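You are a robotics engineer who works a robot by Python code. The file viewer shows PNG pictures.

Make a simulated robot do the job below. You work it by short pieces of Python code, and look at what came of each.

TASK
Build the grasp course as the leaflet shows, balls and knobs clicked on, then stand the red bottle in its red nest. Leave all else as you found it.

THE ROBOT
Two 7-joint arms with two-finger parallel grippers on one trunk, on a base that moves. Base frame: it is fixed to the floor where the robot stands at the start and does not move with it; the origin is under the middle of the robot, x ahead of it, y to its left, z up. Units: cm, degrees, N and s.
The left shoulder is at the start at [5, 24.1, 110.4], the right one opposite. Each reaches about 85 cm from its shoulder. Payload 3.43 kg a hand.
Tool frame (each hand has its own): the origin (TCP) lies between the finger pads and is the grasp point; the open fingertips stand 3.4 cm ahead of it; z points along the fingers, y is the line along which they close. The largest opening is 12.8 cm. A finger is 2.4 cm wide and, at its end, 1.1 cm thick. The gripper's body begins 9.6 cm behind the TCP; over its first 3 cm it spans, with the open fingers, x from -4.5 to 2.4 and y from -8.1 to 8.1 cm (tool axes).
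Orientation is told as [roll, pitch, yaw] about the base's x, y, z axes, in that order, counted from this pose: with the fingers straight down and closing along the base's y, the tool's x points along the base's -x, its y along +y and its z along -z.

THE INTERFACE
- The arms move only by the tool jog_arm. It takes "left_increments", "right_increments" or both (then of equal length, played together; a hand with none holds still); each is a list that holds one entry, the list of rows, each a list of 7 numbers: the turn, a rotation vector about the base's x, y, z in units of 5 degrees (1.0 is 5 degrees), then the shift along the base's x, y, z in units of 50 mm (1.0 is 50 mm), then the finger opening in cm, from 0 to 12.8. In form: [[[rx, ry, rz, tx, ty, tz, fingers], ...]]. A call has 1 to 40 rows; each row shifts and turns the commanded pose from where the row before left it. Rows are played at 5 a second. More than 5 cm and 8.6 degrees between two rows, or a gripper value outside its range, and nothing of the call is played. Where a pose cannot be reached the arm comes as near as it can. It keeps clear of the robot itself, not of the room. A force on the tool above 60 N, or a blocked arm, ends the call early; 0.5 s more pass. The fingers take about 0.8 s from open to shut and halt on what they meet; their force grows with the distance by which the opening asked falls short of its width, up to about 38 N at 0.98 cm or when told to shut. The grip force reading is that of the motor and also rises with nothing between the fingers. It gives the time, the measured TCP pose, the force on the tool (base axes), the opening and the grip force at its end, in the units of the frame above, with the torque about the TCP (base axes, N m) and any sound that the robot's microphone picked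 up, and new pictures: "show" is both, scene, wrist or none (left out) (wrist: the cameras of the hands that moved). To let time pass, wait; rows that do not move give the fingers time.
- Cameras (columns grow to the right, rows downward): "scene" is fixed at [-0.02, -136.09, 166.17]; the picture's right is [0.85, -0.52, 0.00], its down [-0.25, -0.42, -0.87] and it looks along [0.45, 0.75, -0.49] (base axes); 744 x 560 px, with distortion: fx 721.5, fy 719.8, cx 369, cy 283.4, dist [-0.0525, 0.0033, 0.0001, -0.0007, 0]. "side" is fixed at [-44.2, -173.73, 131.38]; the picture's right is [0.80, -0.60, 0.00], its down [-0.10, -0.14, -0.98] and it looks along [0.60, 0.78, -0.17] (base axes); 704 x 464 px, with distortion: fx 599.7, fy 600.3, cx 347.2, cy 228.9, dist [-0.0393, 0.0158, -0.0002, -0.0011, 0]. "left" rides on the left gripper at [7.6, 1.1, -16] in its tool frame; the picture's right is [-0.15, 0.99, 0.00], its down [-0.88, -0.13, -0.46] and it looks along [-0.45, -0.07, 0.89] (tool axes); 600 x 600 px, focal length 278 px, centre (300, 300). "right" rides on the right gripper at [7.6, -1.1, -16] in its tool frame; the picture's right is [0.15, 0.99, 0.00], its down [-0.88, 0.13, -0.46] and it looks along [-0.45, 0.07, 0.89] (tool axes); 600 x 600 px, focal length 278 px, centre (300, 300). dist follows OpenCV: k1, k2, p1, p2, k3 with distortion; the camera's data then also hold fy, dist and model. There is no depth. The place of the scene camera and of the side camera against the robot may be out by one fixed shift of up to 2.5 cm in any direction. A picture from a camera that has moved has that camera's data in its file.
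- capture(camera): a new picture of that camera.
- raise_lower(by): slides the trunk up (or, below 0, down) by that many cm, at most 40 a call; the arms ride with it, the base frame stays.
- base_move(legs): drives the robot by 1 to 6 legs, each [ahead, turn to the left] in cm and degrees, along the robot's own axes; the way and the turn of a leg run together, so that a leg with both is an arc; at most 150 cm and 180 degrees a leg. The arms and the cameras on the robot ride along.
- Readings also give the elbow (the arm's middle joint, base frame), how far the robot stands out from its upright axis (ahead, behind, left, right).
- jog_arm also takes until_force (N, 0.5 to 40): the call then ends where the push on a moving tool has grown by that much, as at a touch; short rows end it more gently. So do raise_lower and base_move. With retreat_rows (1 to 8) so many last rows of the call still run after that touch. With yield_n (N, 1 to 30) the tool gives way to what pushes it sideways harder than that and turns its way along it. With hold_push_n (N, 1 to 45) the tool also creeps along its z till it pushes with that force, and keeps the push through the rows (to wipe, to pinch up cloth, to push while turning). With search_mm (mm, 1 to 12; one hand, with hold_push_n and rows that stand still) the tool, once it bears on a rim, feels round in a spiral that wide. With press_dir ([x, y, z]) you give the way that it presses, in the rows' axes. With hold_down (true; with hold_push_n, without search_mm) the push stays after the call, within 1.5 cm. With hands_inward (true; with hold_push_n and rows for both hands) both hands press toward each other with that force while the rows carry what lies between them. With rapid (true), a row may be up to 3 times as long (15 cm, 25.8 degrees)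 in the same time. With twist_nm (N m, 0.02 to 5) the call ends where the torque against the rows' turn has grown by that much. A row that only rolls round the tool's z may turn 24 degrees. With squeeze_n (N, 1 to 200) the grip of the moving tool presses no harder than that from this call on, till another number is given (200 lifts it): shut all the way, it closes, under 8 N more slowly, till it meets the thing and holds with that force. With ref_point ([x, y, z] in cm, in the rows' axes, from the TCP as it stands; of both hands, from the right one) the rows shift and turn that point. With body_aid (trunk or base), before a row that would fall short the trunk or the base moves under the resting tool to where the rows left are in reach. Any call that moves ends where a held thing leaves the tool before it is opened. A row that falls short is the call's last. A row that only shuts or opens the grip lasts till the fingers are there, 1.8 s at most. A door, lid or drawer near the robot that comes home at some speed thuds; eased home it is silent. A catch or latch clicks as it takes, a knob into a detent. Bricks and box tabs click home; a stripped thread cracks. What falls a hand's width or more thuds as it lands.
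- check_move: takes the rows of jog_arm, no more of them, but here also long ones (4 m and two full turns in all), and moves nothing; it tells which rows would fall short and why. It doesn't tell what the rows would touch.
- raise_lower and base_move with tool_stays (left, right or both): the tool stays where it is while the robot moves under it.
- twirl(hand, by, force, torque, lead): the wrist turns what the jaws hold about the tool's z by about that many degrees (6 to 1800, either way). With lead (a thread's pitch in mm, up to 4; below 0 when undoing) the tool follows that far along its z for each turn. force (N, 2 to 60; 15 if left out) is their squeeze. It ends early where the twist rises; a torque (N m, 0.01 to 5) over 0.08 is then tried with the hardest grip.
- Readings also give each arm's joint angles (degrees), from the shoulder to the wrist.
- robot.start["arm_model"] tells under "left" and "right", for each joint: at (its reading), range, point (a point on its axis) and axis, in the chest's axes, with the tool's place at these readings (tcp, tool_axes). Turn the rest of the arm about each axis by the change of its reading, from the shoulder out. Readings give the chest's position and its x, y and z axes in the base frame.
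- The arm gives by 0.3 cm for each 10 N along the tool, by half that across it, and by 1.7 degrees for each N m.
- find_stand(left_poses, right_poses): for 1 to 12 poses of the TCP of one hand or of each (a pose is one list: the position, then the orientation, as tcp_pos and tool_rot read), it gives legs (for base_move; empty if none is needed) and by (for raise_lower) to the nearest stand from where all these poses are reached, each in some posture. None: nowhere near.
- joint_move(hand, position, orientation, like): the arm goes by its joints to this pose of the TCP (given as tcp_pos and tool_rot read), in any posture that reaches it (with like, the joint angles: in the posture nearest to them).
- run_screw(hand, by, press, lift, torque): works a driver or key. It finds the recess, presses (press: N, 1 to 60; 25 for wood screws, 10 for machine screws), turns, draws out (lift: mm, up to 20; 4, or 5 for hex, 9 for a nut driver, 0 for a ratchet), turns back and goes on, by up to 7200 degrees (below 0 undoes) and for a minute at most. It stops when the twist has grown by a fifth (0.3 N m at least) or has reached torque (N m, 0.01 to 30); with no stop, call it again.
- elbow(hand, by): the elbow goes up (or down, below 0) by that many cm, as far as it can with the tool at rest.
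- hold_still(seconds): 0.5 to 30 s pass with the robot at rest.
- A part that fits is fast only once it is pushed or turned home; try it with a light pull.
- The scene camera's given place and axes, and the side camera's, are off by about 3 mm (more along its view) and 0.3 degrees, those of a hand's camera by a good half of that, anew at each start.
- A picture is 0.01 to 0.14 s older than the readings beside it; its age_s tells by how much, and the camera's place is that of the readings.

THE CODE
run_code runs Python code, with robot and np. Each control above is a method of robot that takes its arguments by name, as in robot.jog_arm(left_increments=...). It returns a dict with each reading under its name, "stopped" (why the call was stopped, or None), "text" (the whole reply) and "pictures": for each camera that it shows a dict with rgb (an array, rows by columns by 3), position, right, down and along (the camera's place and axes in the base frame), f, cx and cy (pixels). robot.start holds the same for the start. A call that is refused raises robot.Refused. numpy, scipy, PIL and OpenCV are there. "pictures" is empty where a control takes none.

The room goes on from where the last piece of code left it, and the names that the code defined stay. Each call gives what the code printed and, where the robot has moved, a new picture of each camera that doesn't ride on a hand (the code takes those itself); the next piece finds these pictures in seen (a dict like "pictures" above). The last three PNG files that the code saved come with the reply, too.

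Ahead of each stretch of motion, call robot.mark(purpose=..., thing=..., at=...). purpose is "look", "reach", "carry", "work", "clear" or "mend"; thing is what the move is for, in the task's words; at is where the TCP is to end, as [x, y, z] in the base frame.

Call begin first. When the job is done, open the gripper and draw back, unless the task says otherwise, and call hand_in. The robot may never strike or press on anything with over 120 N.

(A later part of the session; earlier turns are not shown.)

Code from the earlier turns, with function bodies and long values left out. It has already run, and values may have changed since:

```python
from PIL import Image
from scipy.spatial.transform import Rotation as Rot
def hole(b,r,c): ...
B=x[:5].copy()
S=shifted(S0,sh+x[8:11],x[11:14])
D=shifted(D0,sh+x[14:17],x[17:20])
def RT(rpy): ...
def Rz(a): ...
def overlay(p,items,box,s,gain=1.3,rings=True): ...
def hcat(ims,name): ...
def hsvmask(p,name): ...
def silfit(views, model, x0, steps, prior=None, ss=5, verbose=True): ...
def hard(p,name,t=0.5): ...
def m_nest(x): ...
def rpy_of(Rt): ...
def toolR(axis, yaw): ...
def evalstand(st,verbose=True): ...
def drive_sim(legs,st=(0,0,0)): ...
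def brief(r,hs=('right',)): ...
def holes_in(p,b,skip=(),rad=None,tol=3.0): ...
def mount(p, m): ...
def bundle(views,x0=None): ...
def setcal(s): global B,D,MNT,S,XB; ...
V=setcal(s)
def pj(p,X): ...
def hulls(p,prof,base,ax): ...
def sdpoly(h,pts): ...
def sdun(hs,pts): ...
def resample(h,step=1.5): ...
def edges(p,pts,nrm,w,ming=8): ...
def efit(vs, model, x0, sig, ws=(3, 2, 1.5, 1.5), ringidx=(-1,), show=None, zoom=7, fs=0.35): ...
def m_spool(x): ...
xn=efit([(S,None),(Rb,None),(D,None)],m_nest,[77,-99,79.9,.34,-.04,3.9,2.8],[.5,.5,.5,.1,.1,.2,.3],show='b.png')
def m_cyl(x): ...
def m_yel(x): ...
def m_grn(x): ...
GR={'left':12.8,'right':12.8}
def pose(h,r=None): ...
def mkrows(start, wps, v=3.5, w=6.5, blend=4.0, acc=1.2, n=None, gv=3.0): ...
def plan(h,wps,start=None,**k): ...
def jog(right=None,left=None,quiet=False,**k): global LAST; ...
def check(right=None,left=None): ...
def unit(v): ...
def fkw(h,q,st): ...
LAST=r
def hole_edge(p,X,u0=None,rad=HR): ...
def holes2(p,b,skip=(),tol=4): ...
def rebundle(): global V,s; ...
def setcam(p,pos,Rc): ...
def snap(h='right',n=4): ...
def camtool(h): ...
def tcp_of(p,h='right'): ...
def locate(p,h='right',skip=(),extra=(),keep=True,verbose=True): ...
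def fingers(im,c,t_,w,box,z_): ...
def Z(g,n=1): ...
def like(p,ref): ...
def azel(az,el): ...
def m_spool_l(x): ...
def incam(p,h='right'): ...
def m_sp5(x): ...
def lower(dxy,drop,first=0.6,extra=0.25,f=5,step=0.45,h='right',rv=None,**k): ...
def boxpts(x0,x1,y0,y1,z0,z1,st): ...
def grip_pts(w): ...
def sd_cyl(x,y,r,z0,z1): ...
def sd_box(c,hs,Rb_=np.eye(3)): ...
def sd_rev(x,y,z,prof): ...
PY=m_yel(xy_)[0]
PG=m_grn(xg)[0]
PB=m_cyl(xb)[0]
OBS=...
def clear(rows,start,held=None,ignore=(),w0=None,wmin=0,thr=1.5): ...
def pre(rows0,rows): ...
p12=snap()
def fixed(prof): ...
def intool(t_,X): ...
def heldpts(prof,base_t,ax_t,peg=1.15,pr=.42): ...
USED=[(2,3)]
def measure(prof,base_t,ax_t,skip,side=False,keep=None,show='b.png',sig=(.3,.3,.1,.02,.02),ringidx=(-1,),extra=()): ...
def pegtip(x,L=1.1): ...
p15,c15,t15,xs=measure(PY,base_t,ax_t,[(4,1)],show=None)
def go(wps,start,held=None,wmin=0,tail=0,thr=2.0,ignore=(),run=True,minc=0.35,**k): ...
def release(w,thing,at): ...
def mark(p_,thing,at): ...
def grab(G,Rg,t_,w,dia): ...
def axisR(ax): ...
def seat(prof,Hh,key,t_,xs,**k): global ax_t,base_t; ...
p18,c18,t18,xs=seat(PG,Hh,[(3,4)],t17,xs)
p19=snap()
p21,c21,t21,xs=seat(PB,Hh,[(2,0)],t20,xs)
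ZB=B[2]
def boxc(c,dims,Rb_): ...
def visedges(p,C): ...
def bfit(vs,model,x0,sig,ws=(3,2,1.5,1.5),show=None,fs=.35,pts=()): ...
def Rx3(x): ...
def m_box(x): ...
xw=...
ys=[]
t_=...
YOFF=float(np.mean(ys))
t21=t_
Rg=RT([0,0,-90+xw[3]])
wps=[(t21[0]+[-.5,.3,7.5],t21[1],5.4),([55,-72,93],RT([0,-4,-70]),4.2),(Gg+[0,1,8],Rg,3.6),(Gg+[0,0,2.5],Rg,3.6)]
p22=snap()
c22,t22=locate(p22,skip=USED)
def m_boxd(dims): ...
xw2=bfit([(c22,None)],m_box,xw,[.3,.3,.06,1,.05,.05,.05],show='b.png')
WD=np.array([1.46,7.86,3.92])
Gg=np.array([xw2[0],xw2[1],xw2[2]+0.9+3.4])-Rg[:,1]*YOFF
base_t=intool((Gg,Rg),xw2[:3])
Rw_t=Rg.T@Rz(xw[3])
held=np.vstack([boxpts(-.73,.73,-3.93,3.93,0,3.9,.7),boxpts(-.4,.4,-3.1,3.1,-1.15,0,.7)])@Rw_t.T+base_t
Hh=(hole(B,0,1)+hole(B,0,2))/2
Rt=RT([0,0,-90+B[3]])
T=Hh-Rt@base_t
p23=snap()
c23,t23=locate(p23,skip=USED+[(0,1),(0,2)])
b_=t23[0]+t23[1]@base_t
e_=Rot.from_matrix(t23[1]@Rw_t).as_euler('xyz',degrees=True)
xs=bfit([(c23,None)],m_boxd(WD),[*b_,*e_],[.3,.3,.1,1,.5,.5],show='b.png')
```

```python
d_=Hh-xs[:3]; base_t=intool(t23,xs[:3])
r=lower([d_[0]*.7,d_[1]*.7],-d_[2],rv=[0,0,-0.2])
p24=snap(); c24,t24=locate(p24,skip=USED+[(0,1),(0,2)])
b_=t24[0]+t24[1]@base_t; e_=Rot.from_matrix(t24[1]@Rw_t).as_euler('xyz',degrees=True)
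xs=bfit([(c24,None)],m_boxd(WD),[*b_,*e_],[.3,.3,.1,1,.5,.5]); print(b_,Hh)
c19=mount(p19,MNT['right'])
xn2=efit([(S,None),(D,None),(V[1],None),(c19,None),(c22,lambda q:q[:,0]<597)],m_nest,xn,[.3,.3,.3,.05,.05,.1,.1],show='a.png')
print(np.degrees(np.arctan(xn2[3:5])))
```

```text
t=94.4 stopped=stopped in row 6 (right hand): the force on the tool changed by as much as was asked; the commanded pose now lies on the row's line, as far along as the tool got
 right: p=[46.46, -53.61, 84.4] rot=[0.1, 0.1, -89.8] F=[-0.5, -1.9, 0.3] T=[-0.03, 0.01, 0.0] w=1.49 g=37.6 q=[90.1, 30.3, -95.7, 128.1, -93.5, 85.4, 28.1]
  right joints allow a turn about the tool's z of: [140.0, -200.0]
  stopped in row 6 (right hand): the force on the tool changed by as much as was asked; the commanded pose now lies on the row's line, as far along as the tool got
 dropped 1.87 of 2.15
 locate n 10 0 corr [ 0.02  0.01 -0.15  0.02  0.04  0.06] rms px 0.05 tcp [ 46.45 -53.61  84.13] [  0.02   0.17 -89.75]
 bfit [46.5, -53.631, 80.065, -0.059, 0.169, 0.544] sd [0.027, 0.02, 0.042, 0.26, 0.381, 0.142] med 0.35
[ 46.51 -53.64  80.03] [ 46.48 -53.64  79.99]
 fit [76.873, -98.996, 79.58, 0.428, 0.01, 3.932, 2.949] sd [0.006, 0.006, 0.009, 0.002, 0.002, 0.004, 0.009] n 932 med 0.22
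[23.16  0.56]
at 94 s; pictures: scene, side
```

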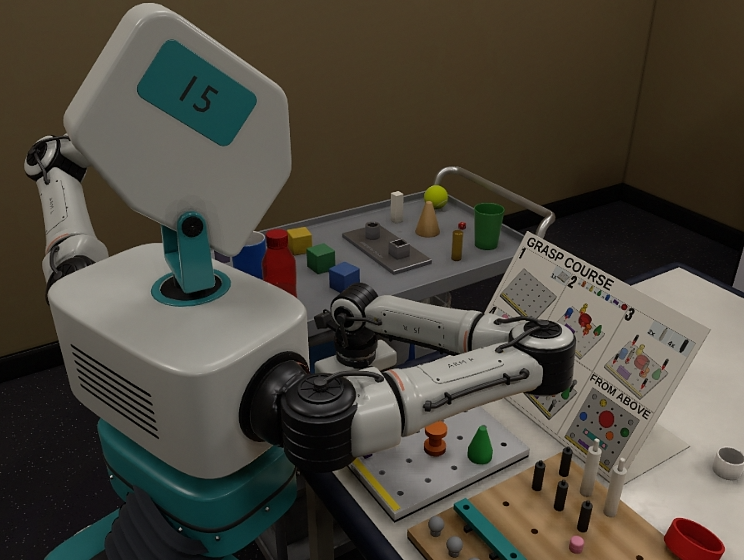

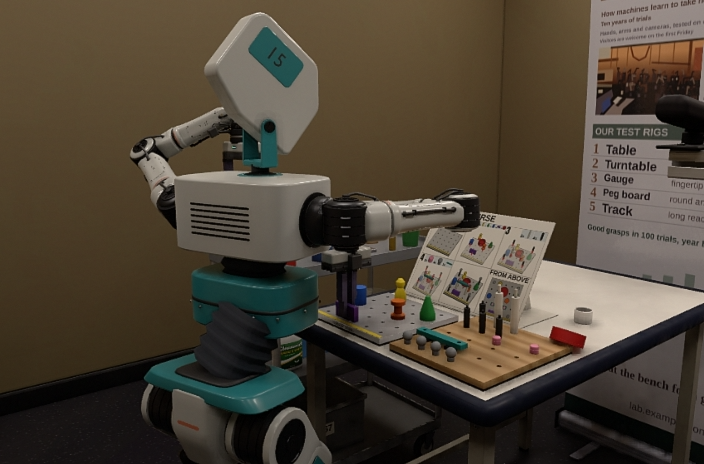

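```python
USED+= [(0,1),(0,2)]; OBS['purple']=sd_box([Hh[0],Hh[1],ZB+2],[.73,3.93,2],Rz(B[3]))
PN=m_nest(xn2)[0]; axn=unit([xn2[3],xn2[4],1]); Rn=axisR(axn)
def sd_tcyl(base,ax,r_,h_):
    f=sd_cyl(0,0,r_,0,h_); Ra_=axisR(ax); return lambda P_: f((P_-base)@Ra_)
OBS['nest']=sd_tcyl(xn2[:3],axn,3.93,2.95)
Rrel=RT([0,-15,-25]); Rg=Rn@Rrel; Cn=xn2[:3]+axn*1.75; Gg=Cn-Rg[:,2]*2.2
GR['right']=3.4
wps=[(t24[0]+[0.5,0,7.5],t24[1],3.6),([58,-70,97],RT([0,0,-65]),7),([73,-92,100],Rg,10),(Gg-Rg[:,2]*9,Rg,10),(Gg-Rg[:,2]*3,Rg,10)]
rows=go(wps,t24,blend=[3,8,6,3],run=False,thr=3)
clear([[0,0,0,*(Rg[:,2]*.6),10]],(Gg-Rg[:,2]*3,Rg),w0=10,thr=3); check(plan('right',wps+[(Gg,Rg,10)],start=t24,blend=[3,8,6,3,.1])); print(Gg,rpy_of(Rg))
```

```text
clearances [((0.81, 2), ('purple', 'fing')), ((1.02, 0), ('board', 'fing')), ((1.22, 23), ('nest', 'fing')), ((2.92, 0), ('table', 'fing'))]
  24 every row is in reach
 clearances [((0.83, 0), ('table', 'fing')), ((1.07, 0), ('nest', 'fing')), ((1.61, 0), ('tray', 'fing'))]
25 rows: every row is in reach
[ 77.92 -98.72  83.34] [-10.09   5.89 -24.18]
at 94 s; pictures: scene, side
```

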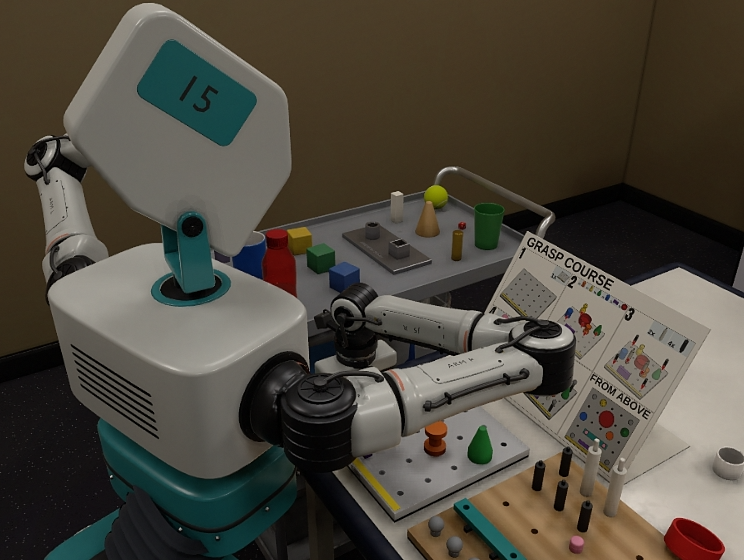

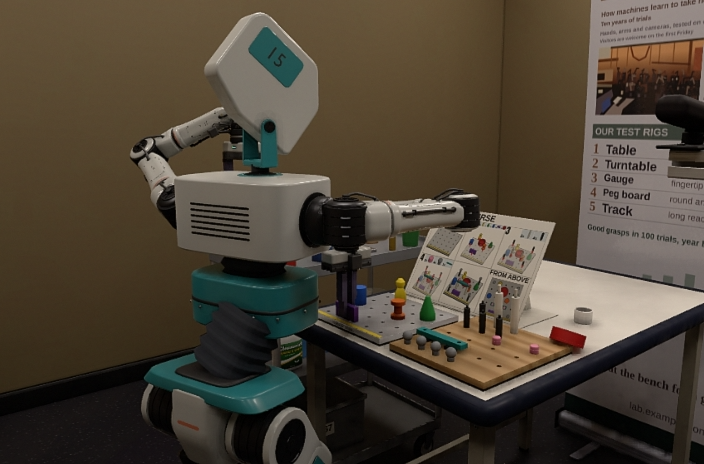

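```python
release(3.4,'purple wall',t24[0]+[0,0,7.5]); mark('reach','red nest',Gg)
go(wps,t24,blend=[3,8,6,3],thr=1)
p25=snap(); c25,t25=locate(p25,skip=USED)
xn3=efit([(c25,None)],fixed(PN),xn2[:5],[.3,.3,.08,.01,.01],show='b.png')
Image.fromarray(p25['rgb']).resize((1000,1000),Image.BICUBIC).save('a.png'); print(Gg-Rg[:,2]*3)
```

```text
clearances [((0.81, 2), ('purple', 'fing'))]
  24 every row is in reach
t=100.3 stopped=None
 right: p=[78.41, -98.29, 86.48] rot=[-10.3, 5.9, -24.2] F=[-0.6, 0.1, -0.5] T=[0.0, 0.0, -0.01] w=10.05 g=0.1 q=[93.4, 62.9, -98.8, 49.6, -90.9, 96.9, -149.6]
  right joints allow a turn about the tool's z of: [320.0, -20.0]
 locate n 0 0 corr [0. 0. 0. 0. 0. 0.] rms px None tcp [ 78.43 -98.25  86.41] [-10.31   5.86 -24.2 ]
 fit [76.877, -98.952, 79.635, 0.424, 0.008] sd [0.008, 0.009, 0.024, 0.003, 0.004] n 287 med 0.1
[ 78.41 -98.36  86.28]
at 100 s; pictures: scene, side, b.png, a.png
```

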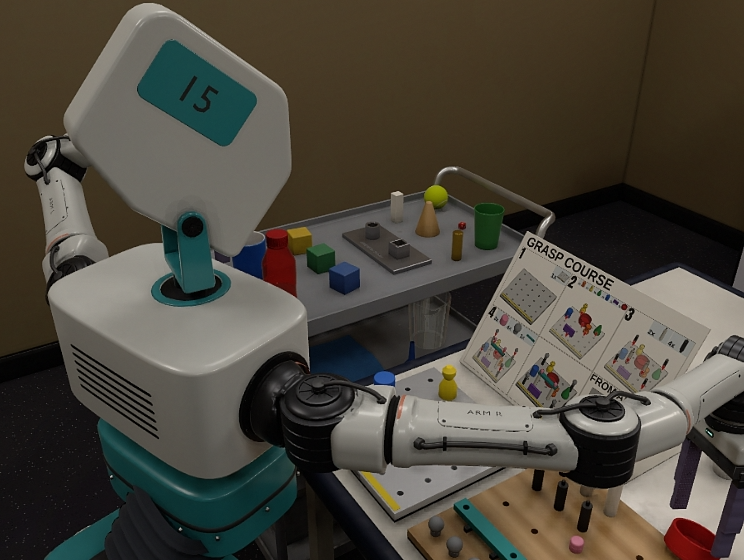

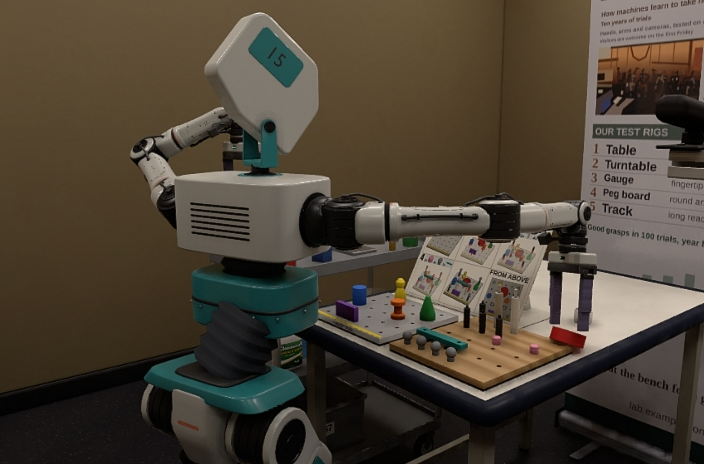

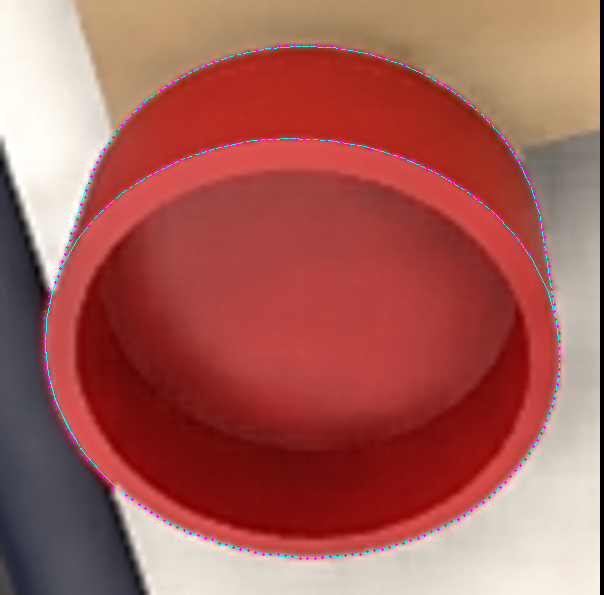

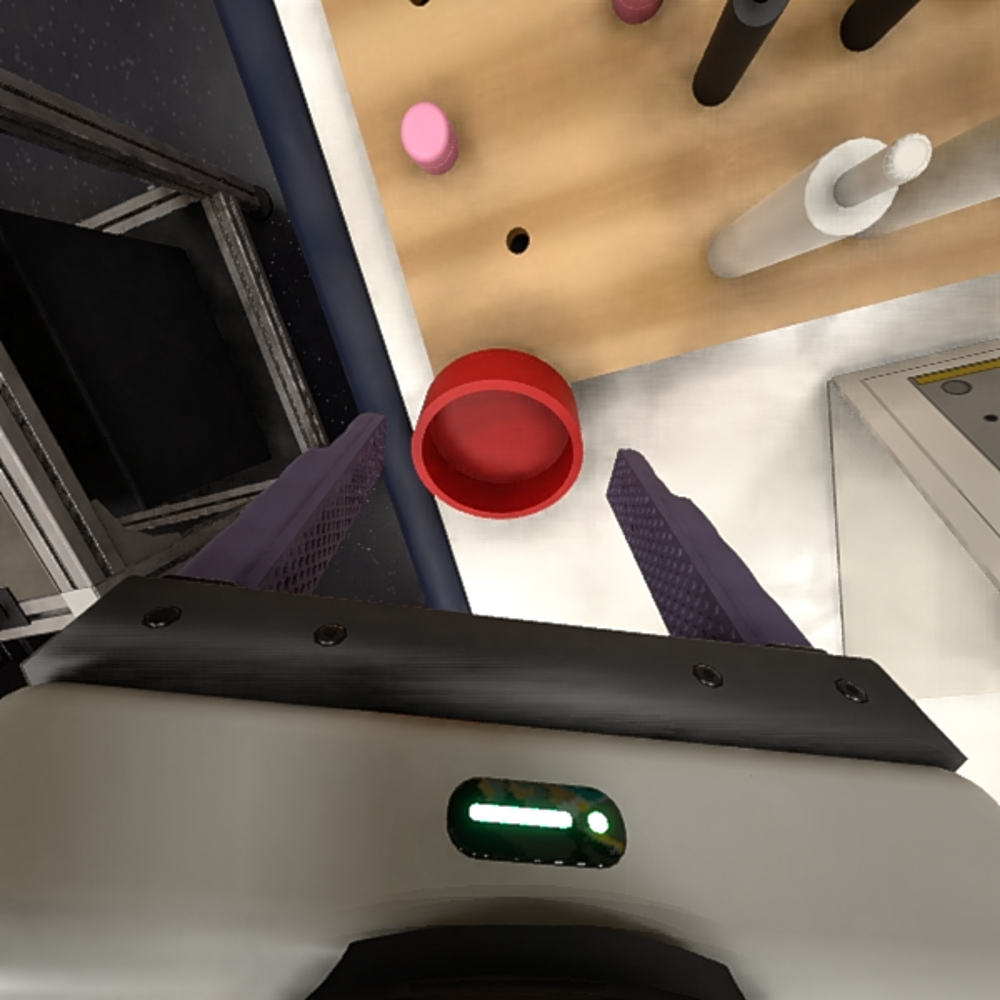

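```python
Cn=xn3[:3]+axn*1.75; Gg=Cn-Rg[:,2]*2.2-Rg[:,1]*YOFF
base_t=intool((Gg,Rg),xn3[:3]); ax_t=Rg.T@axn
Hh=hole(B,3,2); Rt=RT([0,-15,12]); T=Hh-Rt@base_t
nest_old=OBS.pop('nest')
wps=[(Gg+[0,-.5,8],Rg,0),([63,-94,94.5],RT([-2,-10,-18]),0),([61,-72,95.5],RT([0,-15,0]),0),(T+[0,0,10],Rt,0),(T+[0,0,2.2],Rt,0)]
GR['right']=0; rows=go(wps,(Gg,Rg),heldpts(PN,base_t,ax_t),wmin=7.9,tail=2.2,blend=[4,7,7,4],thr=3,run=False); GR['right']=10
```

```text
clearances [((-0.94, 23), ('board', 'held')), ((0.24, 1), ('tray', 'held')), ((0.29, 0), ('table', 'held')), ((0.37, 23), ('board', 'fing')), ((1.13, 0), ('tray', 'fing')), ((1.27, 0), ('table', 'fing')), ((2.02, 20), ('orange', 'held')), ((2.13, 23), ('yellow', 'held')), ((2.22, 23), ('orange', 'fing')), ((2.8, 5), ('wp2', 'fing')), ((2.97, 23), ('green', 'fing'))]
  23 every row is in reach
at 100 s; pictures: scene, side
```

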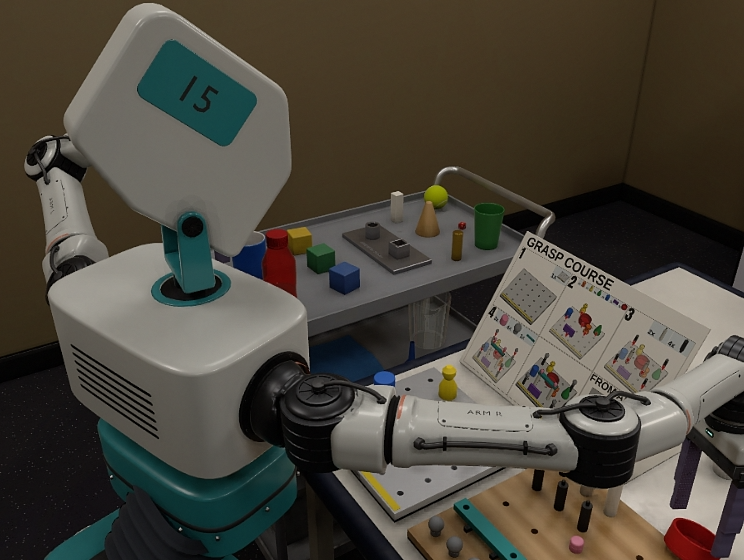

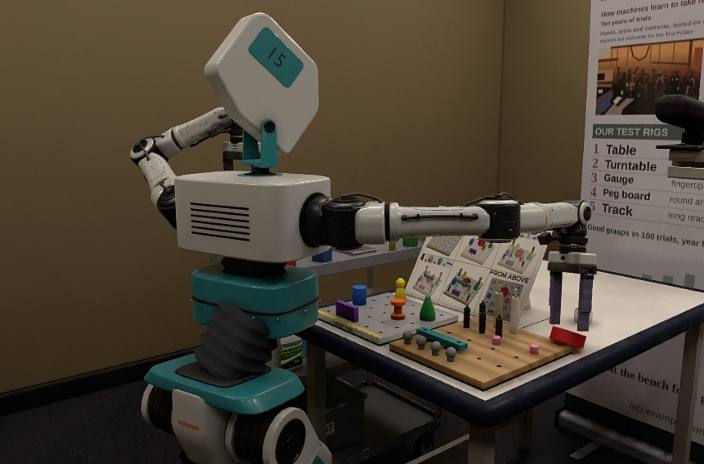

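```python
grab(Gg,Rg,t25,9.0,7.86)
mark('carry','red nest',T)
wps[0]=(Gg+[0.4,-.5,8],Rg,0)
go(wps,(Gg,Rg),heldpts(PN,base_t,ax_t),wmin=7.9,blend=[4,7,7,4],thr=1)
p26,c26,t26,xs=measure(PN,base_t,ax_t,[(3,2)],sig=(.3,.3,.15,.03,.03)); print(Hh)
Image.fromarray(p26['rgb']).resize((1000,1000),Image.BICUBIC).save('a.png')
```

```text
t=102.7 stopped=None
 right: p=[77.93, -98.88, 83.41] rot=[-9.9, 6.0, -24.1] F=[0.3, 0.3, -0.7] T=[0.03, -0.02, -0.01] w=7.76 g=38.2 q=[89.7, 64.0, -98.7, 50.2, -89.9, 93.0, -149.8]
  right joints allow a turn about the tool's z of: [320.0, -20.0]
 clearances [((0.25, 0), ('tray', 'held')), ((0.29, 0), ('table', 'held'))]
  23 every row is in reach
t=107.7 stopped=None
 right: p=[62.22, -56.44, 86.28] rot=[0.0, -15.2, 11.9] F=[-1.1, -0.9, -0.1] T=[0.0, 0.02, -0.03] w=7.76 g=37.8 q=[96.5, 42.9, -100.0, 119.1, -103.9, 81.4, -93.7]
  right joints allow a turn about the tool's z of: [270.0, -80.0]
 locate n 8 0 corr [ 0.07  0.01  0.02  0.09 -0.03 -0.  ] rms px 0.06 tcp [ 62.26 -56.46  86.22] [  0.12 -15.26  11.93]
 fit [62.743, -56.294, 82.312, -0.003, -0.008] sd [0.013, 0.008, 0.016, 0.002, 0.003] n 330 med 0.12
 expected [ 62.82 -56.29  82.35]  in tool [0.54 0.06 3.9 ]
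[ 62.7  -56.18  79.99]
at 108 s; pictures: scene, side, b.png, a.png
```

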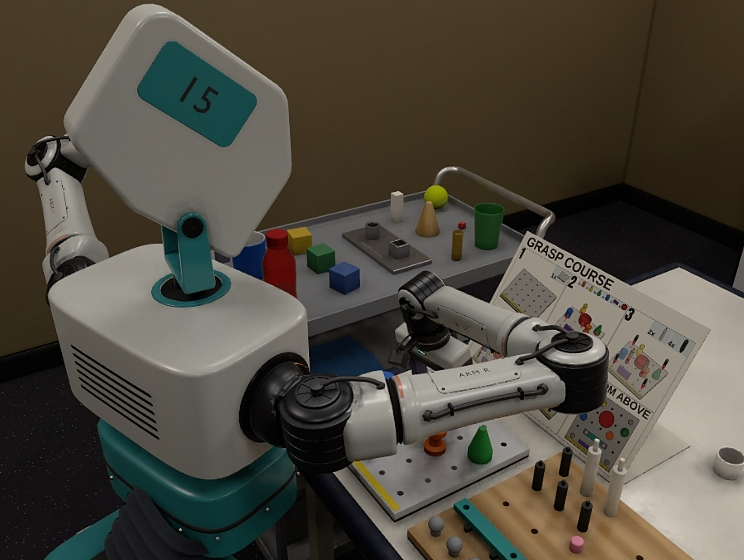

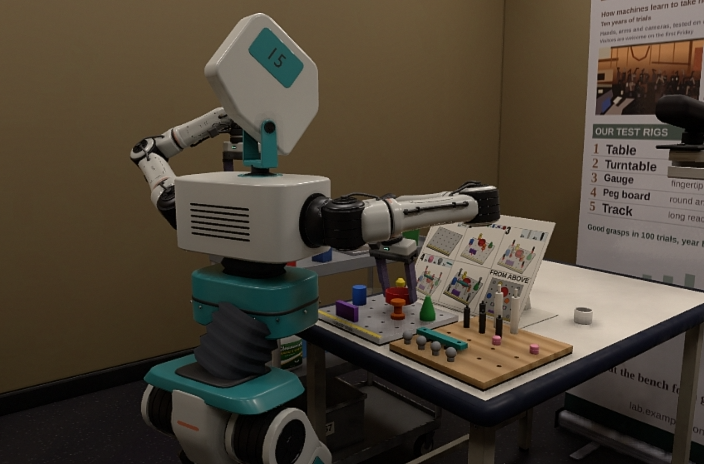

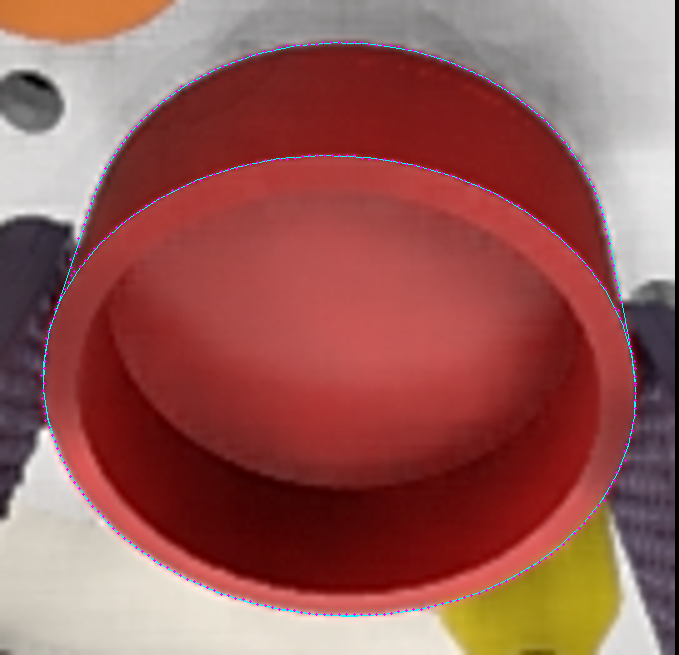

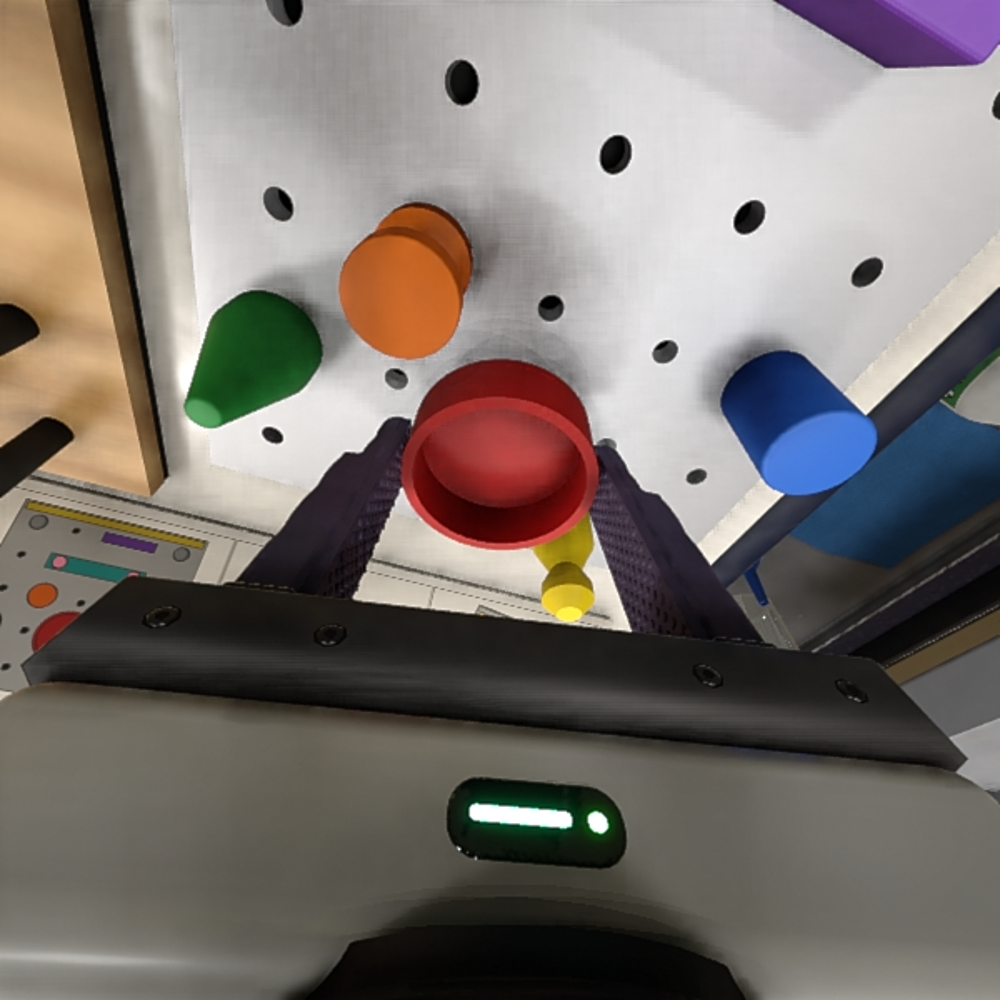

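```python
p27,c27,t27,xs=seat(PN,Hh,[(3,2)],t26,xs)
ZT=80.05
def m_post(x): return [(0,x[5]),(x[6],x[5]),(x[6]+.001,x[7]),(x[8],x[7])],x[:3],[x[3],x[4],1]
c12=mount(p12,MNT['right'])
xwp2=efit([(S,None),(V[1],None),(c12,lambda q:q[:,0]>4),(c25,None)],m_post,[72.05,-87.65,ZT,0,0,.95,9.05,.38,11.1],[.3,.3,.05,.003,.003,.1,.2,.1,.2],ringidx=(1,-1),show='a.png',ws=(3,2,1.5,1.5))
xbp4=efit([(S,None),(V[1],None),(c22,None),(D,lambda q:q[:,1]<333)],m_post,[66.05,-87.75,ZT,0,0,.75,5.05,.25,5.8],[.3,.3,.05,.003,.003,.1,.2,.1,.2],ringidx=(1,),show='b.png')
xbp2=efit([(S,None),(V[1],None),(c12,None),(V[4],None)],m_post,[71.9,-77.65,ZT,0,0,.75,5.05,.25,5.8],[.3,.3,.05,.003,.003,.1,.2,.1,.2],ringidx=(1,),show='c.png')
```

```text
t=109.8 stopped=stopped in row 7 (right hand): the force on the tool changed by as much as was asked; the commanded pose now lies on the row's line, as far along as the tool got
 right: p=[62.22, -56.34, 84.1] rot=[0.0, -15.2, 11.9] F=[-0.2, -0.5, 0.9] T=[-0.07, 0.02, -0.01] w=7.76 g=37.7 q=[93.9, 42.3, -101.4, 118.7, -107.1, 79.8, -92.7]
  right joints allow a turn about the tool's z of: [280.0, -80.0]
  stopped in row 7 (right hand): the force on the tool changed by as much as was asked; the commanded pose now lies on the row's line, as far along as the tool got
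 dropped 2.18 of 2.32
 locate n 3 0 corr [ 0.   -0.04 -0.05 -0.02  0.01  0.02] rms px 0.05 tcp [ 62.2  -56.33  83.99] [  0.06 -15.26  11.97]
 fit [62.678, -56.167, 80.085, -0.002, -0.005] sd [0.013, 0.008, 0.015, 0.002, 0.003] n 331 med 0.12
 expected [ 62.69 -56.16  80.08]  in tool [0.55 0.05 3.9 ]
 off hole [-0.02  0.01  0.09]
 fit [72.155, -87.537, 80.083, 0.002, 0.003, 0.993, 8.905, 0.385, 10.98] sd [0.008, 0.007, 0.03, 0.001, 0.001, 0.002, 0.031, 0.004, 0.032] n 816 med 0.29
 fit [66.114, -87.635, 80.083, -0.001, 0.0, 0.777, 4.964, 0.264, 5.733] sd [0.018, 0.008, 0.031, 0.003, 0.002, 0.004, 0.03, 0.04, 0.064] n 328 med 0.13
 fit [72.051, -77.545, 79.994, -0.001, 0.001, 0.78, 4.924, 0.264, 5.685] sd [0.011, 0.009, 0.025, 0.002, 0.002, 0.003, 0.027, 0.049, 0.075] n 381 med 0.12
at 110 s; pictures: scene, side, a.png, b.png, c.png
```

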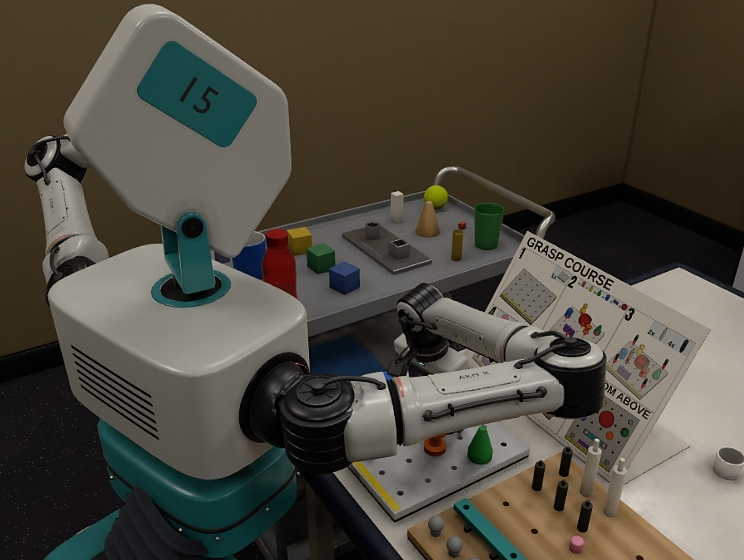

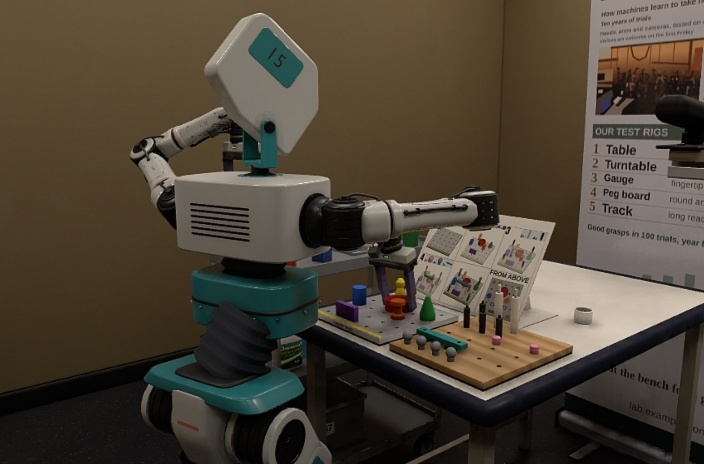

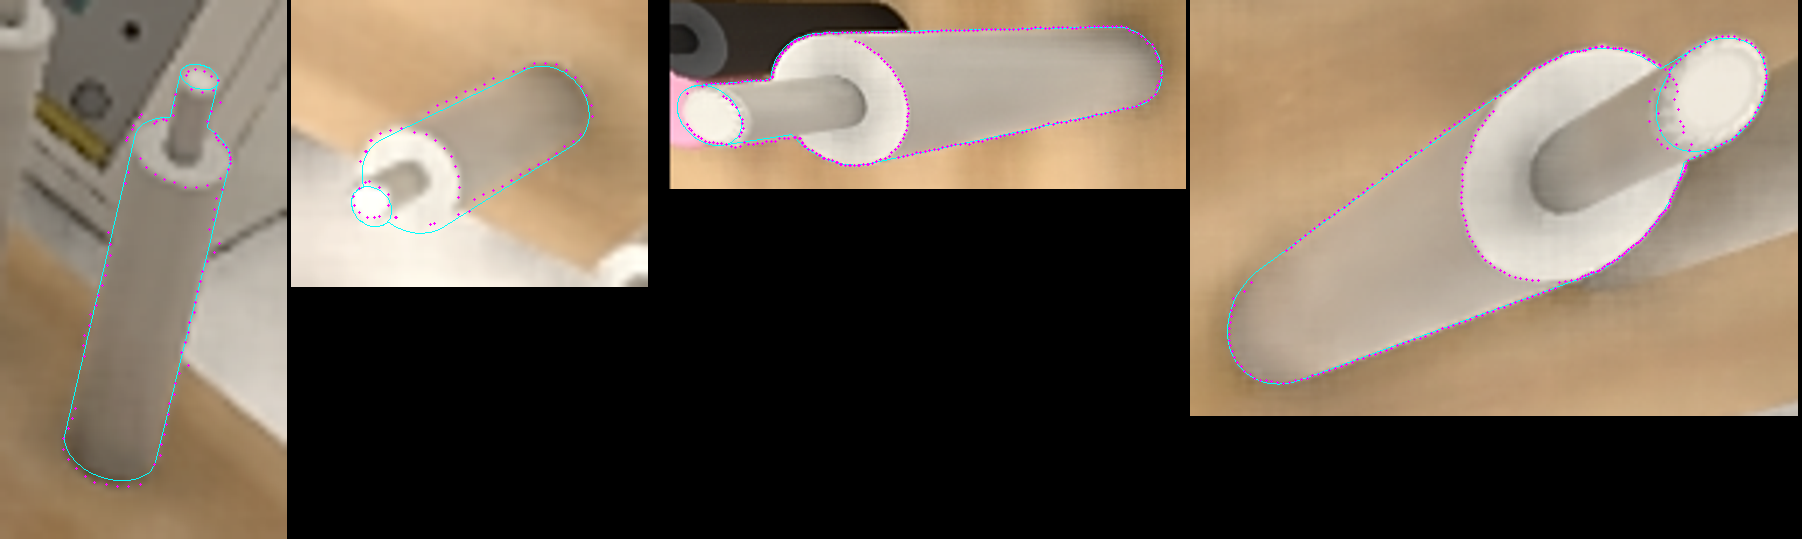

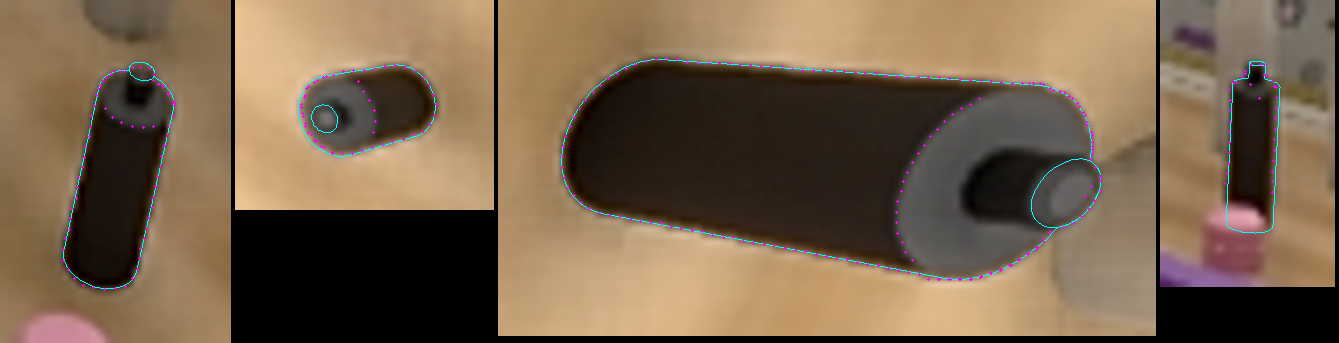

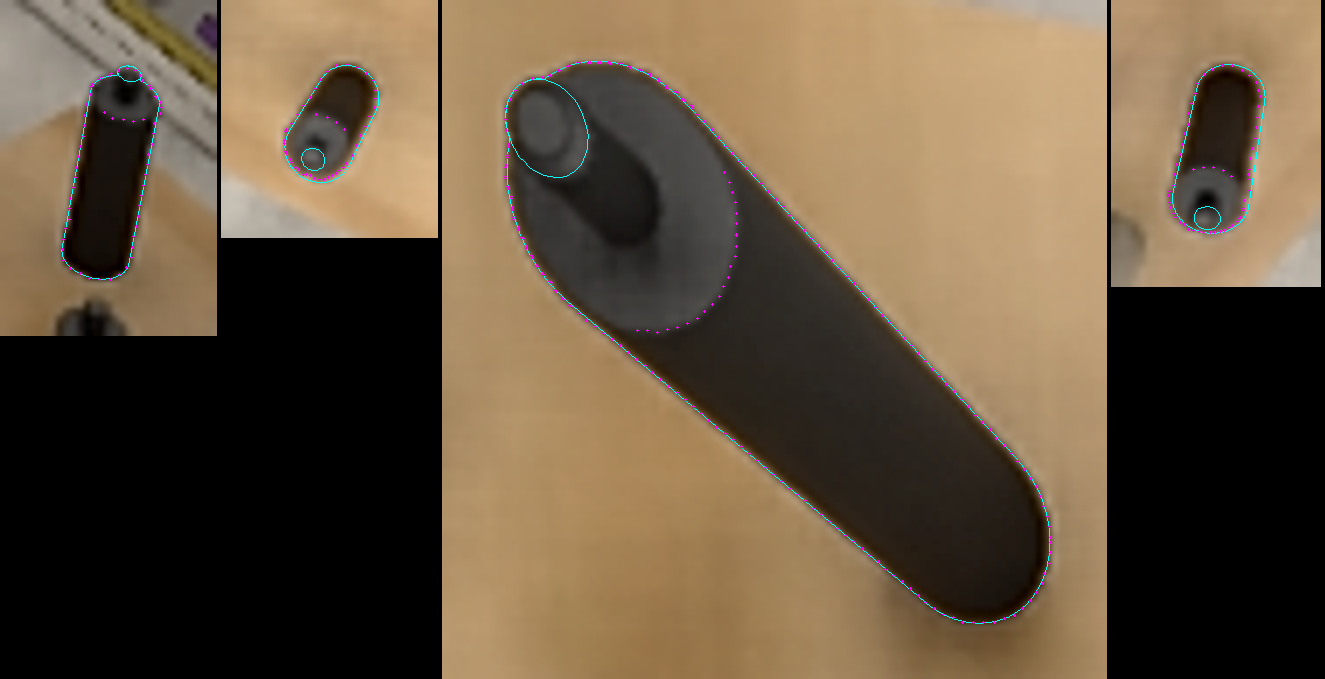

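```python
USED.append((3,2)); OBS['nest']=sd_cyl(*Hh[:2],3.93,ZB,ZB+2.95)
PW=[(0,.99),(8.92,.99),(8.921,.385),(11.0,.385)]; PK=[(0,.78),(4.95,.78),(4.951,.265),(5.72,.265)]
POS={'wp2':[72.14,-87.55],'wp1':[72.07,-82.55],'bp2':[72.04,-77.55],'bp1':[66.03,-77.62],'bp3':[66.07,-82.62],'bp4':[66.11,-87.63]}
for k,v in POS.items(): OBS[k]=sd_rev(*v,ZT,PW if k[0]=='w' else PK)
def seepart(prof,xy,z=None,ringidx=(1,),show='b.png',keep=None,sig=(.3,.3,.06,.004,.004)):
    p=snap(); c,t_=locate(p,skip=USED)
    x=efit([(c,keep)],fixed(prof),[*xy,ZT if z is None else z,0,0],sig,show=show,ringidx=ringidx)
    print(' off expected',x[:2]-xy); return p,c,t_,x
Rg=RT([0,0,-45]); Gg=np.array([*POS['wp1'],ZT+5.2+3.4])
GR['right']=9.2
wps=[(t27[0]+[-1.5,-.3,8.5],t27[1],9.2),([66,-71,97.5],RT([0,-5,-28]),5),(Gg+[0,0,9.5],Rg,3.6),(Gg+[0,0,2.5],Rg,3.6)]
go(wps,t27,tail=2.5,blend=[3,6,3],run=False,thr=2.5)
release(9.2,'red nest',t27[0]+[0,0,8.5]); mark('reach','white post',Gg)
go(wps,t27,tail=2.5,blend=[3,6,3],thr=.6)
p28,c28,t28,xp=seepart(PW,POS['wp1'])
Image.fromarray(p28['rgb']).resize((1000,1000),Image.BICUBIC).save('a.png'); print(Gg+[0,0,2.5])
```

```text
clearances [((0.63, 0), ('nest', 'fing')), ((0.66, 0), ('board', 'fing')), ((0.83, 18), ('wp1', 'fing')), ((1.21, 18), ('wp2', 'fing')), ((1.67, 18), ('bp2', 'fing')), ((2.32, 0), ('orange', 'fing'))]
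  18 every row is in reach
 clearances []
  18 every row is in reach
t=114.9 stopped=None
 right: p=[72.06, -82.49, 91.2] rot=[0.1, -0.1, -44.7] F=[0.2, -0.4, -0.3] T=[-0.01, -0.02, 0.03] w=3.63 g=0.0 q=[102.2, 73.0, -96.7, 94.4, -86.1, 94.5, -93.5]
  right joints allow a turn about the tool's z of: [260.0, -70.0]
 locate n 2 0 corr [-0.06 -0.03 -0.01 -0.02  0.04  0.02] rms px 0.01 tcp [ 71.97 -82.56  91.15] [  0.11  -0.08 -44.68]
 fit [72.065, -82.573, 80.04, 0.001, -0.001] sd [0.023, 0.02, 0.051, 0.002, 0.002] n 146 med 0.14
 off expected [-0.01 -0.02]
[ 72.07 -82.55  91.15]
at 115 s; pictures: scene, side, b.png, a.png
```

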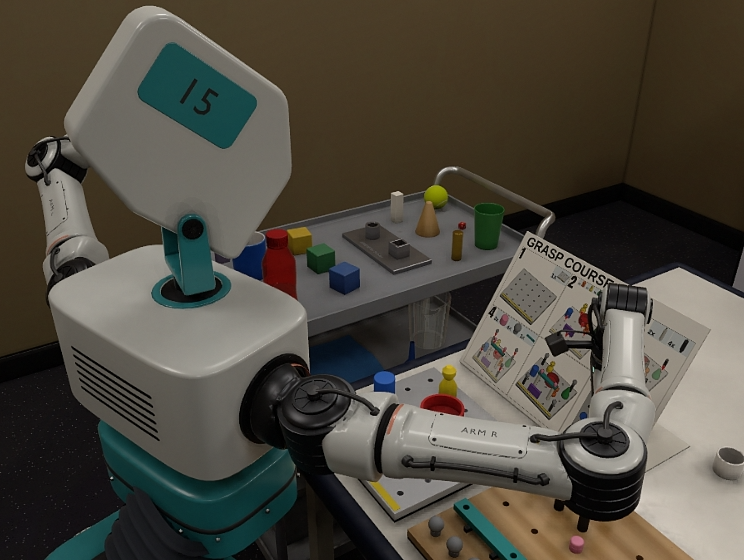

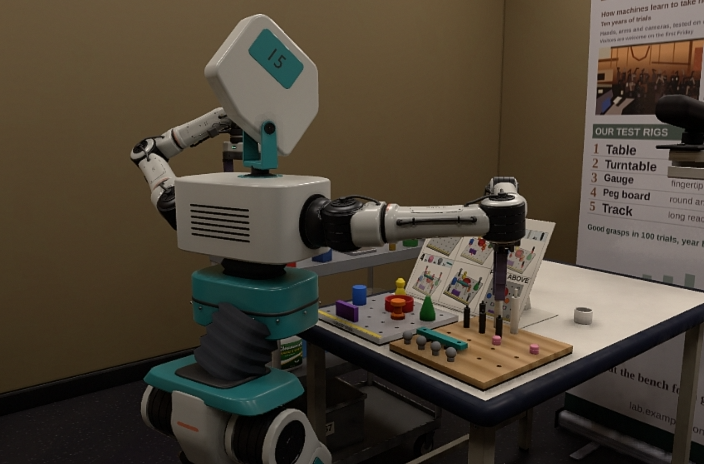

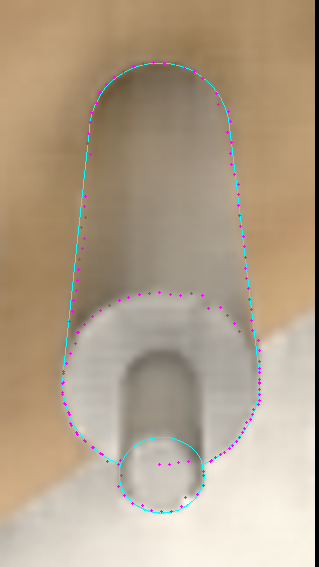

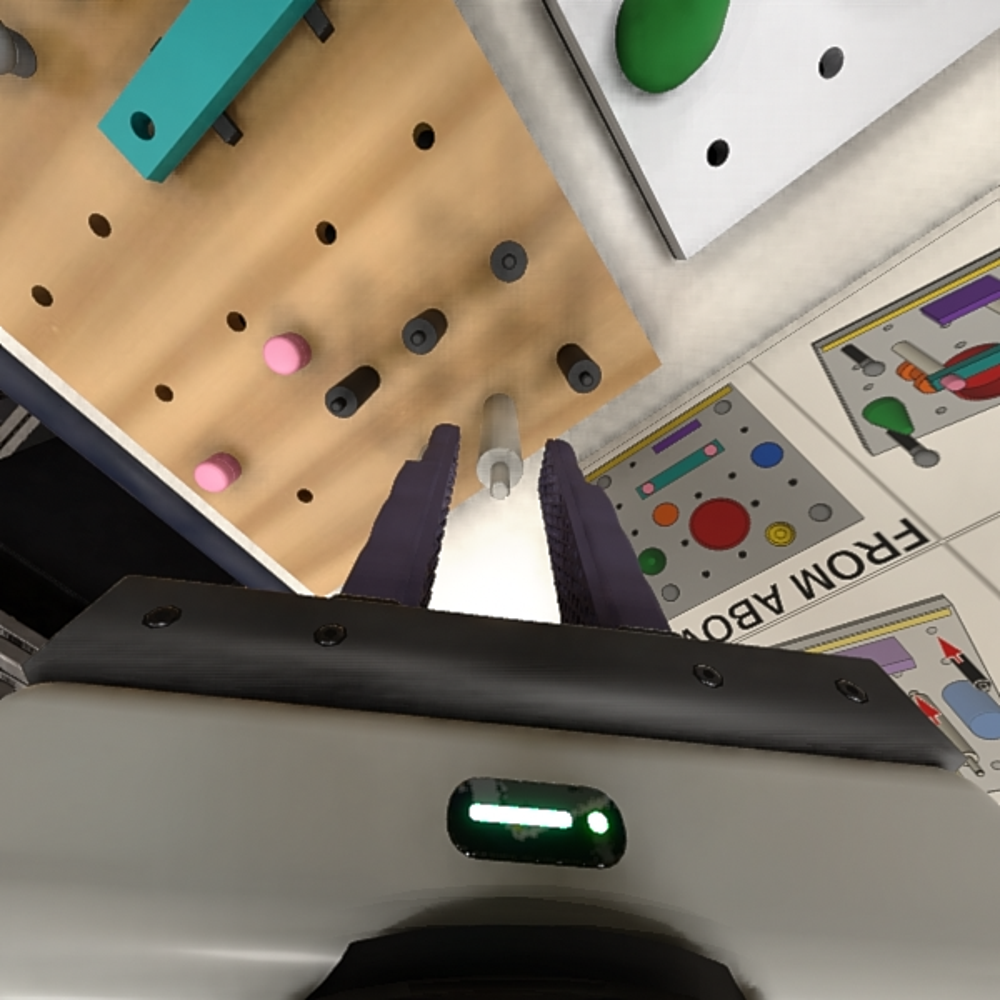

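```python
def carry_post(name,prof,xp,t_,Rg,hgt,key,thing,lift=9.5,Rt=None,via=(),blend=None,run=True):
    global base_t,ax_t,Hh,T,Gg
    dia=2*prof[0][1]; Rt=Rg if Rt is None else Rt
    Gg=xp[:3]+[0,0,hgt+3.4]-Rg[:,1]*YOFF
    base_t=intool((Gg,Rg),xp[:3]); ax_t=Rg.T@[0,0,1]
    OBS.pop(name,None); Hh=hole(B,*key); T=Hh-Rt@base_t
    wps=[(Gg+[0,0,lift],Rg,0)]+[(v,Rt,0) for v in via]+[(T+[0,0,lift],Rt,0),(T+[0,0,2.2],Rt,0)]
    bl=[4]+[7]*len(via)+[4] if blend is None else blend
    g0=GR['right']; GR['right']=0
    rows=plan('right',wps,start=(Gg,Rg),blend=bl); best=clear(rows+[[0,0,0,0,0,-.44,0]],(Gg,Rg),heldpts(prof,base_t,ax_t),wmin=dia,thr=2,ignore=('table','tray','board')); GR['right']=g0
    if any(v[0]<.8 for v in best.values()): raise RuntimeError('tight')
    if not run: return
    grab(Gg,Rg,t_,dia+1.1,dia); mark('carry',thing,T)
    go(wps,(Gg,Rg),None,wmin=dia,blend=bl,thr=0.5)
    o=measure(prof,base_t,ax_t,[key],ringidx=(1,),sig=(.12,.12,.1,.012,.012)); print(' hole',Hh,'tip',pegtip(o[3])); return o
p29,c29,t29,xs=carry_post('wp1',PW,xp,t28,Rg,5.2,(1,1),'white post')
Image.fromarray(p29['rgb']).resize((1000,1000),Image.BICUBIC).save('a.png')
```

```text
clearances [((1.32, 0), ('wp2', 'fing'))]
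t=117.2 stopped=None
 right: p=[72.08, -82.64, 88.5] rot=[0.0, 0.2, -45.0] F=[-0.5, -0.4, 0.7] T=[-0.03, -0.04, 0.0] w=1.86 g=38.1 q=[99.2, 73.2, -97.6, 94.2, -86.9, 91.1, -93.7]
  right joints allow a turn about the tool's z of: [260.0, -70.0]
 clearances []
  19 every row is in reach
t=121.5 stopped=None
 right: p=[51.96, -51.07, 90.79] rot=[0.0, 0.3, -44.8] F=[0.4, -0.2, -1.1] T=[0.03, -0.01, 0.02] w=1.86 g=37.6 q=[103.3, 29.0, -96.4, 115.6, -79.3, 84.9, -29.1]
  right joints allow a turn about the tool's z of: [230.0, -140.0]
 locate n 7 0 corr [-0.    0.03 -0.05  0.04  0.01 -0.13] rms px 0.05 tcp [ 51.98 -51.02  90.79] [  0.06   0.3  -44.96]
 fit [51.986, -50.944, 82.144, 0.005, -0.005] sd [0.026, 0.021, 0.068, 0.003, 0.003] n 165 med 0.25
 expected [ 51.99 -50.95  82.19]  in tool [0.01 0.05 8.65]
 hole [ 51.85 -50.89  79.99] tip [ 51.98 -50.94  81.04]
at 121 s; pictures: scene, side, b.png, a.png
```

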